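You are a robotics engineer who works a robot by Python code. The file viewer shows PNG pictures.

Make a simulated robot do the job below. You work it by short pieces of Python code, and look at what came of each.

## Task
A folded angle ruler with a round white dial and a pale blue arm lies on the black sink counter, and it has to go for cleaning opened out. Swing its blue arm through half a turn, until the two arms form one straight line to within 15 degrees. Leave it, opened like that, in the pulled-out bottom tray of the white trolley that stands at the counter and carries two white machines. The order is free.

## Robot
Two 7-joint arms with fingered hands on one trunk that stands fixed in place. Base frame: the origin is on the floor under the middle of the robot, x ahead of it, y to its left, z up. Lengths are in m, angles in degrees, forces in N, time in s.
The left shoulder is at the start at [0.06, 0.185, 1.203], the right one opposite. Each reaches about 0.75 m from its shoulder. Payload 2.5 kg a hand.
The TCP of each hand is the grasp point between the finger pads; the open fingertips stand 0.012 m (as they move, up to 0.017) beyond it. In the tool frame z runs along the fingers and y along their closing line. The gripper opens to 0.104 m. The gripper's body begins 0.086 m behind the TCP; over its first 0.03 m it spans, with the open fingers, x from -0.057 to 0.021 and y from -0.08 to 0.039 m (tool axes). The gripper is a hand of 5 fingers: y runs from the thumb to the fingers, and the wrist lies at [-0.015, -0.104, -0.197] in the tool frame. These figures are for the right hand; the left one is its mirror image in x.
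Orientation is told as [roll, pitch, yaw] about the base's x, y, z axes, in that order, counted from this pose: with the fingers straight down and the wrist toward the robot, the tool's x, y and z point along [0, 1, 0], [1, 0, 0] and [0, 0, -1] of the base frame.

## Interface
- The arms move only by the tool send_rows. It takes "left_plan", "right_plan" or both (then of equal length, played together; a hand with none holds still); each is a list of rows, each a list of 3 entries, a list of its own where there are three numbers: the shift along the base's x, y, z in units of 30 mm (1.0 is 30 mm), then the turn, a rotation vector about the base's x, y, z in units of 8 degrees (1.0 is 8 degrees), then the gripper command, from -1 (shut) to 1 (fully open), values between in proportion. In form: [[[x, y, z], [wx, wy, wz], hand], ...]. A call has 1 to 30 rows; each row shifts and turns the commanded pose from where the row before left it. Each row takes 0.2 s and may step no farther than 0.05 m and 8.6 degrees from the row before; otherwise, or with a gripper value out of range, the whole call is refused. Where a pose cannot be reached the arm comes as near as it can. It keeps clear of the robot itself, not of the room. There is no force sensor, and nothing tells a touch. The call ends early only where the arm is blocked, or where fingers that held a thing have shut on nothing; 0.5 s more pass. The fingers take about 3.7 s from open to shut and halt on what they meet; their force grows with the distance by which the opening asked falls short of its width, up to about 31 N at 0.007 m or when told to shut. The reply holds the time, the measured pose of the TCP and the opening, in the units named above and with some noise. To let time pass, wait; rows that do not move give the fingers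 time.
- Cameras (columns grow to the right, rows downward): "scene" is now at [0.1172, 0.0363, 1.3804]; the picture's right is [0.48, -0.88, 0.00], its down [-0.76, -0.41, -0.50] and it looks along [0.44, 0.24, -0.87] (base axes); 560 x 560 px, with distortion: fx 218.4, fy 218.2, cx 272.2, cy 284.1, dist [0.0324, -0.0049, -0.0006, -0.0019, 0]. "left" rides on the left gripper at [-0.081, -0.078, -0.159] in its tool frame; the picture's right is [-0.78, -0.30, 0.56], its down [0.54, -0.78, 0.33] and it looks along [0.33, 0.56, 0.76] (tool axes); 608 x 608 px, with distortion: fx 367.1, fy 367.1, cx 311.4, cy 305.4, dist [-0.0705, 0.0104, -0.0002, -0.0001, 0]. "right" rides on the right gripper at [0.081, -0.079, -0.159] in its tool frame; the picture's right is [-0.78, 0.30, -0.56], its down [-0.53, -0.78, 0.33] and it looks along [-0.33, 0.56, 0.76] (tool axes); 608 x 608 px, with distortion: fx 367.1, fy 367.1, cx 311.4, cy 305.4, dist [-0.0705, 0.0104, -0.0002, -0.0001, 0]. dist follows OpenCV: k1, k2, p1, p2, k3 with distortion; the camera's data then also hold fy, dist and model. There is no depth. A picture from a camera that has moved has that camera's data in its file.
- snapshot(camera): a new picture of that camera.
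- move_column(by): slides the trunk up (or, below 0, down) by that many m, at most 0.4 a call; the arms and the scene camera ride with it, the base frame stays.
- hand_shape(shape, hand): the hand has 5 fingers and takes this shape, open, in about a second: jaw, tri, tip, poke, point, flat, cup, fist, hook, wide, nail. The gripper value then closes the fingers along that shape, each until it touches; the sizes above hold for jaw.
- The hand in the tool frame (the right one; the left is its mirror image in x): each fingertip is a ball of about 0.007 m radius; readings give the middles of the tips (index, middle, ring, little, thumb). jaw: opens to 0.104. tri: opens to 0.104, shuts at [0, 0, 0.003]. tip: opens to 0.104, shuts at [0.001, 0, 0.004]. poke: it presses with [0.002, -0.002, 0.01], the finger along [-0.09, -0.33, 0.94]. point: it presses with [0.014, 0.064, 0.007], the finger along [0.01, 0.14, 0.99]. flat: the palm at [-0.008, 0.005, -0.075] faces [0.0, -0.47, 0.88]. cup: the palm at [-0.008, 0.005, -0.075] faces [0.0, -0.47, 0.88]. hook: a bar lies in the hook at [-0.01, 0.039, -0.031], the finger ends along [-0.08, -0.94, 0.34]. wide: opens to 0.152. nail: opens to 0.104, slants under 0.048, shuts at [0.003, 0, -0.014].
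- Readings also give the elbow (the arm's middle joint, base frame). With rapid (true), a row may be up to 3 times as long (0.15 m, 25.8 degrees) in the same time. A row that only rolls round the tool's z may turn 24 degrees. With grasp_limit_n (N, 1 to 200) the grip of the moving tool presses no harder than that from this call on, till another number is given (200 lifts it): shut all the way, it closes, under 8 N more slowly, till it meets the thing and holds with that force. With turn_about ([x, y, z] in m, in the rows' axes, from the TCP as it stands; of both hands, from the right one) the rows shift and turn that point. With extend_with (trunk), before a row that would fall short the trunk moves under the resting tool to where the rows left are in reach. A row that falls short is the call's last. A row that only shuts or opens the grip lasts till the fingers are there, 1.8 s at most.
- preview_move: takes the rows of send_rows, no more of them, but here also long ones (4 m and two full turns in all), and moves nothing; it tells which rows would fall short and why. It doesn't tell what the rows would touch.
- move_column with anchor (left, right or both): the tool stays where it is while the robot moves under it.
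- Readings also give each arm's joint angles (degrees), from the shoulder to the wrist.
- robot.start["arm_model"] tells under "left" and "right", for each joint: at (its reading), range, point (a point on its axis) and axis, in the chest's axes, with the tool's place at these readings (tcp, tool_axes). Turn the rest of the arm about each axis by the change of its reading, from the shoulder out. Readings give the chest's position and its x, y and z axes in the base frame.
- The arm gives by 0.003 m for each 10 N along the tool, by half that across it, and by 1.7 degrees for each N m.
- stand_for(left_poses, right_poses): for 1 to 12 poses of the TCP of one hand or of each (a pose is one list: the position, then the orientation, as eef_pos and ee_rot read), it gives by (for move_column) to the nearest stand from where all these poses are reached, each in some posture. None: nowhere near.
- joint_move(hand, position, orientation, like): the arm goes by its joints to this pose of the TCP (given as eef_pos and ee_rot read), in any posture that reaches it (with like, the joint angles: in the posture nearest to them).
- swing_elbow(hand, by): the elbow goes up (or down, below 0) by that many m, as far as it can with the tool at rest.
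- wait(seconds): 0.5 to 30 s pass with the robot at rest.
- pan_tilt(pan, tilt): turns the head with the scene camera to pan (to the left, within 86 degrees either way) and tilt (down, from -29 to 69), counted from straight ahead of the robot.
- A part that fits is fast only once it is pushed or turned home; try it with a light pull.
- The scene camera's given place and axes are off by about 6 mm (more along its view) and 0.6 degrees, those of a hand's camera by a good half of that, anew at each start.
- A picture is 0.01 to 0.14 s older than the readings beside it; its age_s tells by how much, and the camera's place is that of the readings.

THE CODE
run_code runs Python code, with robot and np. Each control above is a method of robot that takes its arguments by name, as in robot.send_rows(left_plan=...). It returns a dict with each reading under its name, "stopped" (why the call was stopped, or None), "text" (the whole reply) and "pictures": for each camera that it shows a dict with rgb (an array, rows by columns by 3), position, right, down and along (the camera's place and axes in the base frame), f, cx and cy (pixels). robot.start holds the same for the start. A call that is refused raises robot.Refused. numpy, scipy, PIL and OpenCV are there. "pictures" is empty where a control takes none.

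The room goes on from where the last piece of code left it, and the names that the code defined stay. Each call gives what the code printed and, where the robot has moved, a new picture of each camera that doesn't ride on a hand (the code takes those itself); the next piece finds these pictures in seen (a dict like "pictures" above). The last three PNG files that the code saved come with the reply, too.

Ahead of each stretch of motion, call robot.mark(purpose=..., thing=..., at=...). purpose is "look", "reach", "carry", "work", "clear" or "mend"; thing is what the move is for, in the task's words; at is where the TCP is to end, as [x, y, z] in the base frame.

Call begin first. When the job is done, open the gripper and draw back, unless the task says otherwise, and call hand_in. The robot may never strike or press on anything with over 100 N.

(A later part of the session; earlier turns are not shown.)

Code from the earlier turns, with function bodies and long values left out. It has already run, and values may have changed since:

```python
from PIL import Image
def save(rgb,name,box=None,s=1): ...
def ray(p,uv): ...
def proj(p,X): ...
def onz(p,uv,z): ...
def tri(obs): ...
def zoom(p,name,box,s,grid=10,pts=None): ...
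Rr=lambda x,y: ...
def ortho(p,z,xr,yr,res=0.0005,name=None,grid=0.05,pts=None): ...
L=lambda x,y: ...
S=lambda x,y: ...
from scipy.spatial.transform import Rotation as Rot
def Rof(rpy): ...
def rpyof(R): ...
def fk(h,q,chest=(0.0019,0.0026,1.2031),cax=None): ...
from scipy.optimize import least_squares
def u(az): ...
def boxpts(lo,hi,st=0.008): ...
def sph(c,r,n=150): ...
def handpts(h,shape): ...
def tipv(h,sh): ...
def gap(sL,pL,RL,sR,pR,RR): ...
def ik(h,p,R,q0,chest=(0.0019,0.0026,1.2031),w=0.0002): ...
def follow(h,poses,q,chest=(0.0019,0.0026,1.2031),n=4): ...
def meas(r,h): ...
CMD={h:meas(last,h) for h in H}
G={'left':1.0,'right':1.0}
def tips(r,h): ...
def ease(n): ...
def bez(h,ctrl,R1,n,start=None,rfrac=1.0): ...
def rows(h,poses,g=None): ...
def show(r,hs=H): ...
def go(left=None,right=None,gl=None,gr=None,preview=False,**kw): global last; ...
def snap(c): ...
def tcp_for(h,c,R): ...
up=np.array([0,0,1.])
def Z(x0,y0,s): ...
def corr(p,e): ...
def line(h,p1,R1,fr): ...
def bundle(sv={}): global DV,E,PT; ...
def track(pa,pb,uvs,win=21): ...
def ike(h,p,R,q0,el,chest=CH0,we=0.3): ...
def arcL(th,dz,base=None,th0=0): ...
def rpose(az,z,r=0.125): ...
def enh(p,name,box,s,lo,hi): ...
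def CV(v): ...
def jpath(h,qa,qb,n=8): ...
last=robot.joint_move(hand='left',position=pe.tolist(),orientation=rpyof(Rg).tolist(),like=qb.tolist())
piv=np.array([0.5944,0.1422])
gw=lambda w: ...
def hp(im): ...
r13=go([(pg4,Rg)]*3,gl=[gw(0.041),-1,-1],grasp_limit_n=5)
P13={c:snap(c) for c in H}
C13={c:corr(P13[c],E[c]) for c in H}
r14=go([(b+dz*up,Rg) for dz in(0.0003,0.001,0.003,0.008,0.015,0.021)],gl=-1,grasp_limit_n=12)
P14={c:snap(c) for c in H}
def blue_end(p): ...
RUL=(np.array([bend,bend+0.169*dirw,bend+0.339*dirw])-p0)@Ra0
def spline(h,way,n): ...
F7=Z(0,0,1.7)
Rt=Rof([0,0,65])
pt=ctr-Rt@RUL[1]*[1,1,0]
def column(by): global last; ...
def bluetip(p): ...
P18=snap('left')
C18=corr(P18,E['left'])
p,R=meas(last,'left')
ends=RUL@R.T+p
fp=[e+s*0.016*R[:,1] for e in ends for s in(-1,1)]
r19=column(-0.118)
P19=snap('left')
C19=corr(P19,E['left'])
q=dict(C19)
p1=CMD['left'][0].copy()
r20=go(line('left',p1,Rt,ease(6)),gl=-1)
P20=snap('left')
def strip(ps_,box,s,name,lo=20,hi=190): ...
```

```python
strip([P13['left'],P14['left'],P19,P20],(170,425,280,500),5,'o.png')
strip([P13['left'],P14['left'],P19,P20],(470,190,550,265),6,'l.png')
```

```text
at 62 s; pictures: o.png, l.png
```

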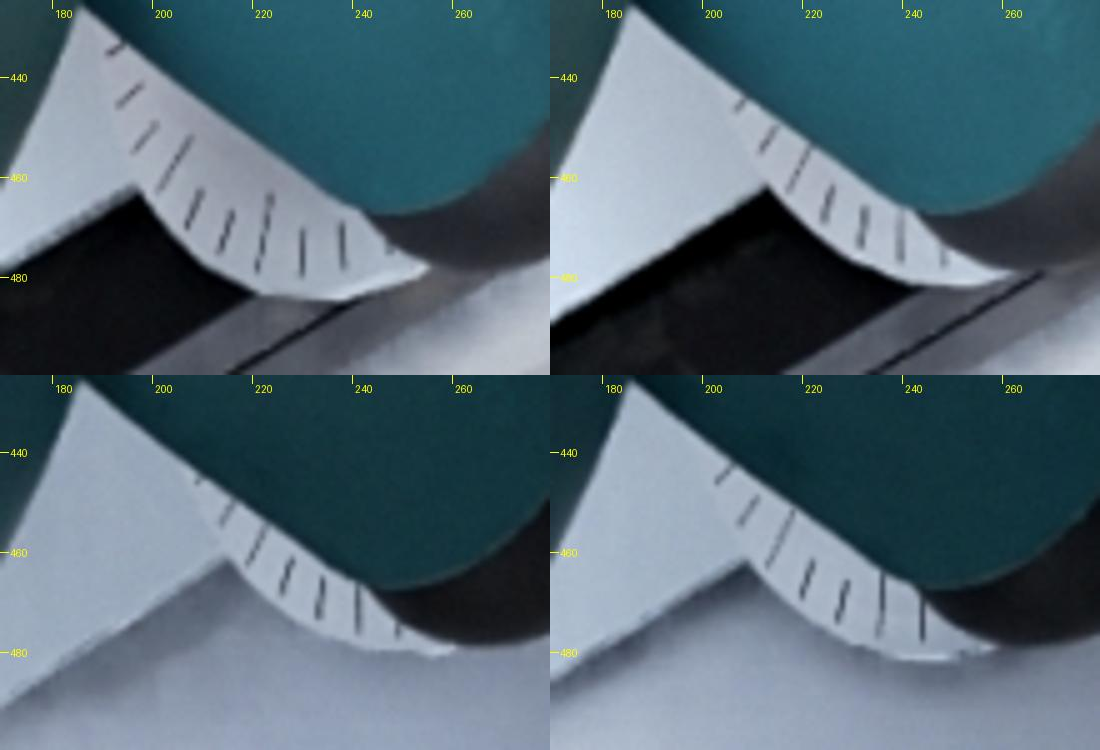

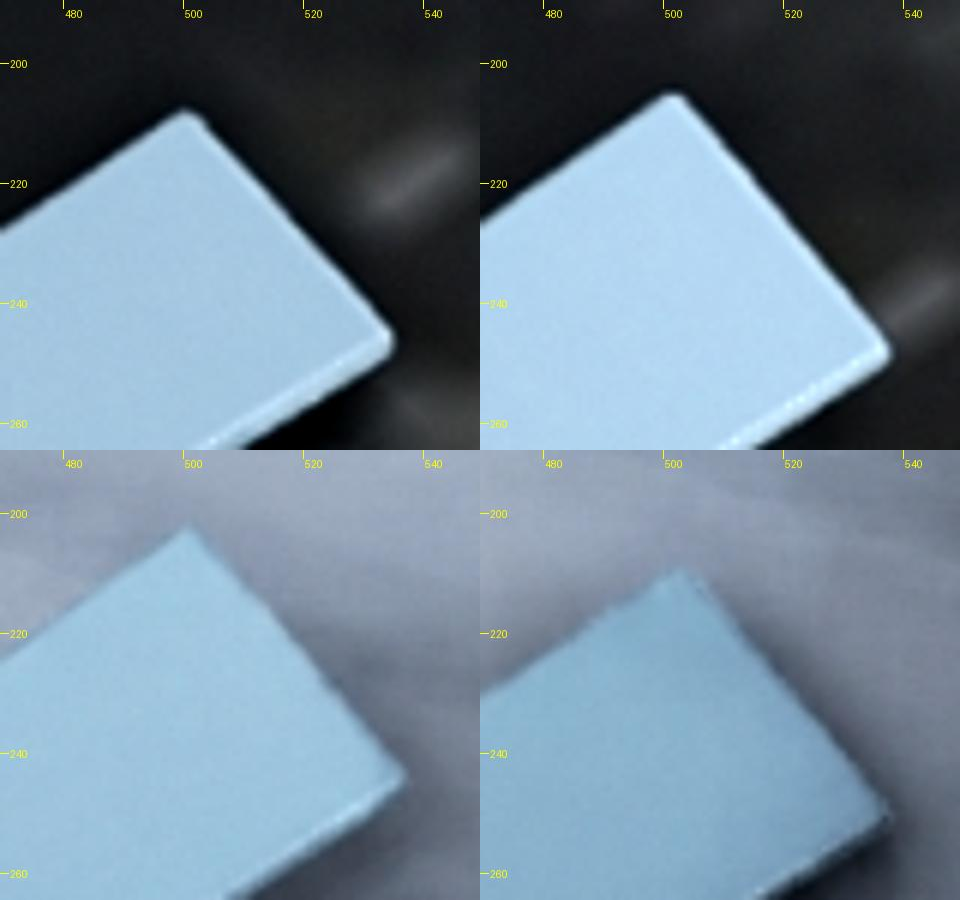

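```python
A_,B_=Z(170,425,5),Z(470,190,6)
feat={'13':(P13['left'],[B_(186,108),B_(394,337),A_(157,192),A_(257,273),A_(138,187)]),
'14':(P14['left'],[B_(674-480,90),B_(891-480,347),A_(787-550,193),A_(900-550,260),A_(768-550,187)]),
'19':(P19,[B_(190,522-450),B_(406,772-450),A_(247,566-375),A_(359,633-375),A_(226,560-375)]),
'20':(P20,[B_(685-480,562-450),B_(891-480,813-450),A_(767-550,567-375),A_(878-550,638-375),A_(747-550,560-375)])}
c=C13['left'];M=np.array([onz(c,uv,z) for uv,z in zip(feat['13'][1],(0.9806,0.9806,0.9775,0.9775,0.977))])
pv=np.r_[piv,0.973];ax=np.r_[u(86.3),0];nx=np.r_[u(176.3),0]
low=np.array([pv+0.17*ax+0.016*nx,pv+0.041*nx,pv-0.041*nx,pv-0.17*ax+0.012*nx+0.005*up]);o=np.array([0.5905,0.087,0.9793])
pin13=(o+np.array([0.012,0,0])-meas(r13,'left')[0])@meas(r13,'left')[1]
for k,rd in(('13',r13),('14',r14),('19',r19),('20',r20)):
    p,uv=feat[k];cc=corr(p,E['left']);ph,Rh=meas(rd,'left');Rb_=Rh@meas(r13,'left')[1].T;t0=ph+Rb_@(o-meas(r13,'left')[0])
    T=lambda x,X:(X-o)@(Rb_@Rot.from_rotvec(x[3:]).as_matrix()).T+t0+x[:3]
    s=least_squares(lambda x:np.r_[(proj(cc,T(x,M))-uv).ravel()/0.5,(T(x,o+np.array([0.012,0,0]))-(ph+Rh@pin13))/0.0015],np.zeros(6),x_scale=0.001)
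    print(k,'tcp z',ph[2],'shift',s.x[:3],'rot',np.degrees(s.x[3:]).round(1),'cost',round(s.cost,1),'z of white end, dial near, dial far, blue end',T(s.x,low)[:,2])
```

```text
13 tcp z 0.9686 shift [-0.0008  0.0001  0.0005] rot [0.2 0.1 0.1] cost 0.2 z of white end, dial near, dial far, blue end [0.9741 0.9737 0.9735 0.9782]
14 tcp z 0.9881 shift [-0.0019 -0.0008 -0.0052] rot [ -3.1 -11.5   0.3] cost 5.9 z of white end, dial near, dial far, blue end [0.9751 0.977  0.9935 0.9946]
19 tcp z 0.1967 shift [ 0.0019 -0.0027 -0.0051] rot [ -3.3 -10.6   0.8] cost 6.6 z of white end, dial near, dial far, blue end [0.1833 0.186  0.2014 0.2038]
20 tcp z 0.1715 shift [-0.0004 -0.0024 -0.0035] rot [-1.3 -8.5  0. ] cost 4.5 z of white end, dial near, dial far, blue end [0.1681 0.1659 0.1781 0.1767]
at 62 s; pictures: none, as the robot has not moved
```

```python
b=CMD['left'][0].copy()
robot.mark(purpose='carry',thing='opened angle ruler into the bottom tray',at=list(b-0.0065*up))
r21=go([(b-d*up,Rt) for d in(0.002,0.004)],gl=-1)
robot.mark(purpose='clear',thing='opened angle ruler',at=list(b-0.0065*up))
r22=go([(b-d*up,Rt) for d in(0.0055,0.0065,0.0065)],gl=[gw(0.024),gw(0.03),gw(0.045)])
P22=snap('left');enh(P22,'l.png',(0,0,608,608),1.7,10,180)
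```

```text
t 62.3 stopped None chest [0.0004, -0.0004, 0.8104]
left [0.2778 0.3883 0.1689] [0.0, 0.1, 64.8] err mm [0.3 0.9 0.9] deg [-0.1  0.  -0.2] gap 0.0165 
   q [-3.3, 29.0, -30.9, 53.8, -20.3, -43.1, 114.9] elbow [0.0603, 0.3073, 0.5697] 
   index [0.2865 0.4012 0.1822] [-0.0024, 0.0154, -0.0133] thumb [0.272  0.3717 0.1836] [-0.0018, -0.0175, -0.0147]
t 63.8 stopped None chest [0.0004, -0.0004, 0.8104]
left [0.2784 0.3879 0.165 ] [0.0, 0.1, 64.8] err mm [ 0.9  0.5 -0.5] deg [-0.1  0.  -0.2] gap 0.0458 
   q [-2.7, 28.4, -30.9, 52.3, -21.0, -42.4, 115.4] elbow [0.0672, 0.3038, 0.5703] 
   index [0.2914 0.4143 0.1779] [-0.0005, 0.0294, -0.013] thumb [0.2667 0.3605 0.1793] [-0.0011, -0.0298, -0.0142]
at 64 s; pictures: scene, l.png
```

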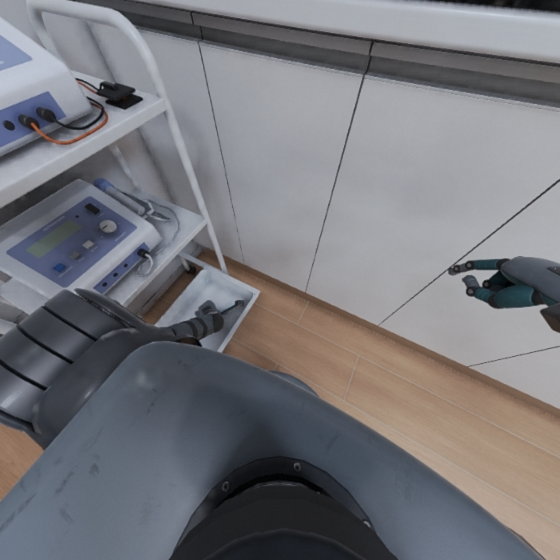

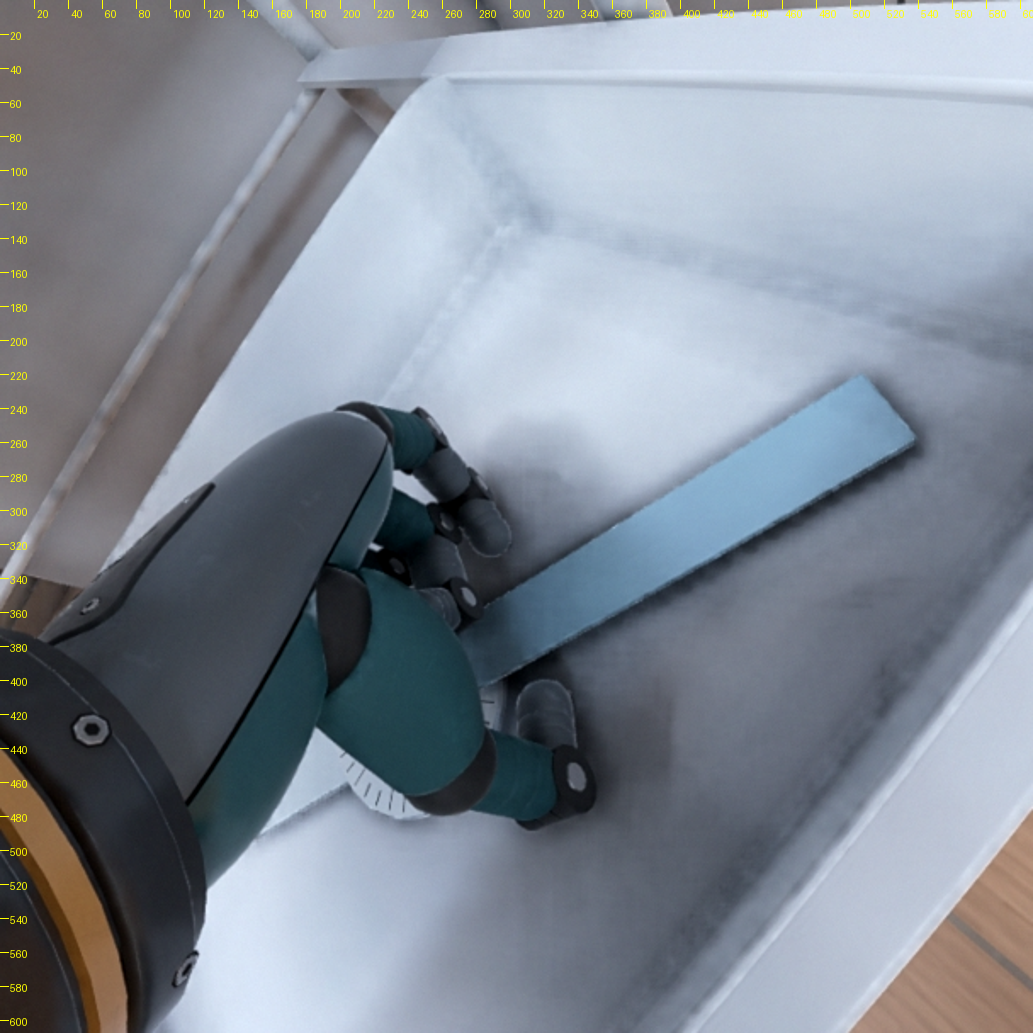

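```python
pe=np.array([0.29,0.25,0.39])
robot.mark(purpose='clear',thing='opened angle ruler in the bottom tray',at=list(pe))
r23=column(0.145)
P23=snap('left');save(P23['rgb'],'o.png',None,1.4)
if not r23['stopped']:
    b=CMD['left'][0];n=9
    r24=go(bez('left',[b+np.array([0.005,-0.08,0.015]),pe],Rt,n),gl=np.linspace(G['left'],1,n+1)[1:],grasp_limit_n=200)
P24=snap('left');enh(P24,'l.png',(0,0,608,608),1.7,10,200)
ortho(corr(P24,E['left']),0.171,(0.0,0.48),(0.24,0.58),0.0005,'r.png',0.05);
```

```text
t 66.1 stopped None chest [0.0007, -0.0007, 0.9553]
left [0.2786 0.387  0.3102] [0.0, 0.0, 64.8] err mm [ 1.1 -0.4 -0.3] deg [ 0.   0.  -0.2] gap 0.0461 
   q [-2.6, 28.5, -31.3, 52.2, -20.8, -42.4, 115.7] elbow [0.0678, 0.3043, 0.7117] 
   index [0.2916 0.4134 0.3232] [-0.0005, 0.0294, -0.013] thumb [0.2669 0.3596 0.3244] [-0.0011, -0.0298, -0.0142]
right [ 0.4003 -0.1915  0.8013] [0.2, -2.8, 25.2] err mm [ 0.3 -1.5 -0.7] deg [0.1 0.3 0.2] gap 0.0 
   q [80.3, 77.6, -69.7, 131.2, -104.1, 64.4, -148.7] elbow [0.1375, -0.4427, 0.9492] 
   index [ 0.4499 -0.1533  0.804 ] [0.0135, 0.0612, 0.0003] thumb [ 0.4186 -0.1627  0.8297] [0.0184, 0.0302, -0.0269]
chest moved 0.14490000000000003
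t 68.7 stopped None chest [0.0007, -0.0012, 0.9554]
left [0.2919 0.2505 0.39  ] [0.1, 0.0, 64.8] err mm [1.9 0.5 0. ] deg [ 0.   0.1 -0.2] gap 0.0906 
   q [-9.4, 23.0, -33.5, 87.9, -23.4, -76.2, 109.3] elbow [0.0323, 0.2792, 0.7034] 
   index [0.3165 0.3032 0.388 ] [0.0002, 0.0582, 0.002] thumb [0.2665 0.1967 0.3891] [0.0001, -0.0595, 0.0009]
at 69 s; pictures: scene, o.png, l.png, r.png
```

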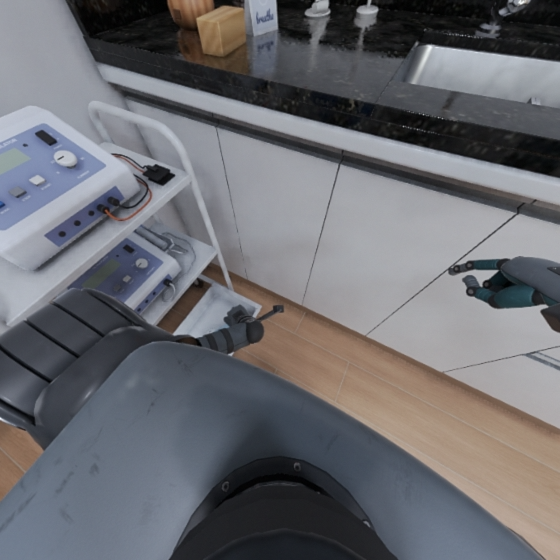

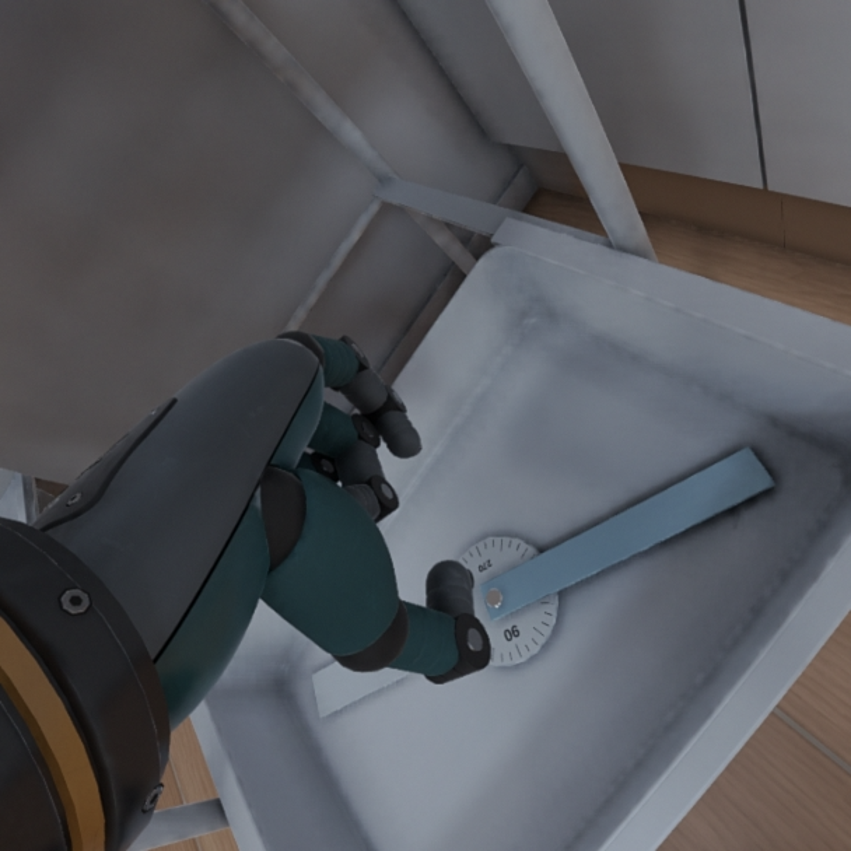

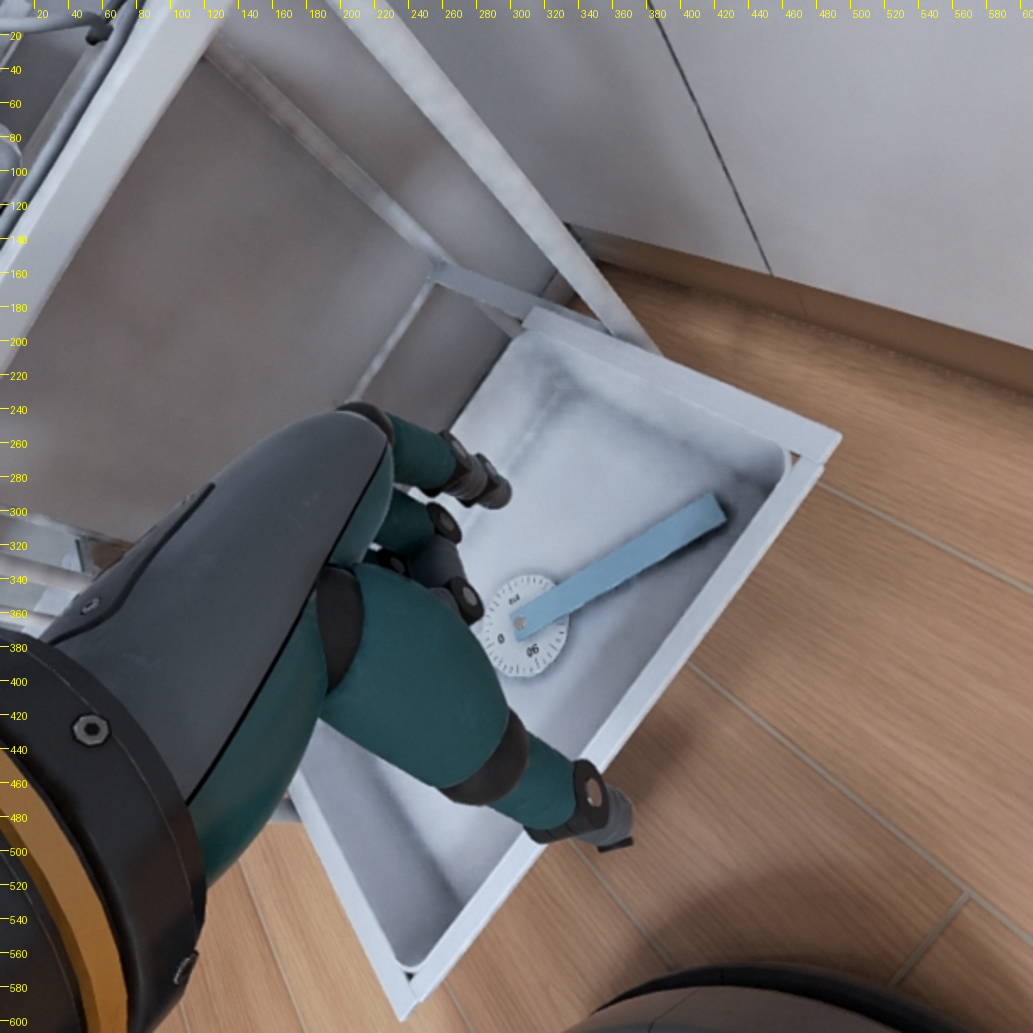

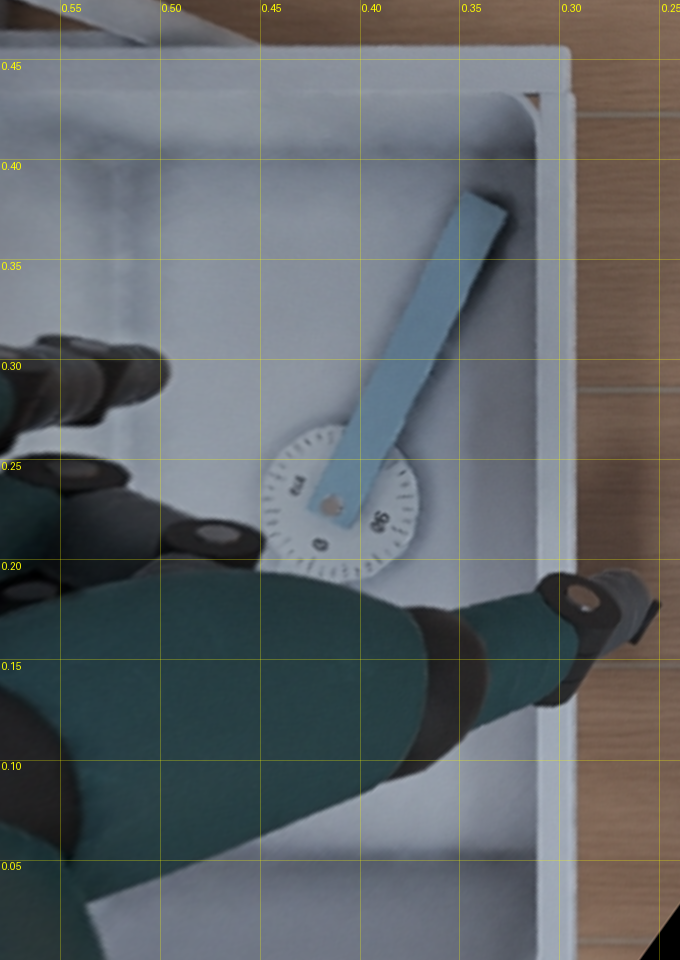

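```python
F4=Z(0,0,1.4);c=corr(P23,E['left'])
be=(onz(c,F4(750,447),0.173)+onz(c,F4(776,484),0.173))/2;pv=onz(c,F4(494,598),0.1755);we=(onz(c,F4(311,675),0.1695)+onz(c,F4(320,717),0.1695))/2
a,b=(be-pv)[:2],(we-pv)[:2]
print(be,pv,we,'lengths',np.linalg.norm(a),np.linalg.norm(b),'angle',np.degrees(np.arccos(a@b/np.linalg.norm(a)/np.linalg.norm(b))))
print('tray corner now',onz(corr(P24,E['left']),F7(843,433),0.236),'before',PT['traycorner'])
```

```text
[0.3826 0.3365 0.173 ] [0.2302 0.4134 0.1755] [0.0747 0.4833 0.1695] lengths 0.17071042629210711 0.1705265786842453 angle 177.4408480479108
tray corner now [0.436  0.2704 0.236 ] before [0.4369 0.2696 0.2388]
at 69 s; pictures: none, as the robot has not moved
```

Request:
hand_in()

```text
Handed in.
```

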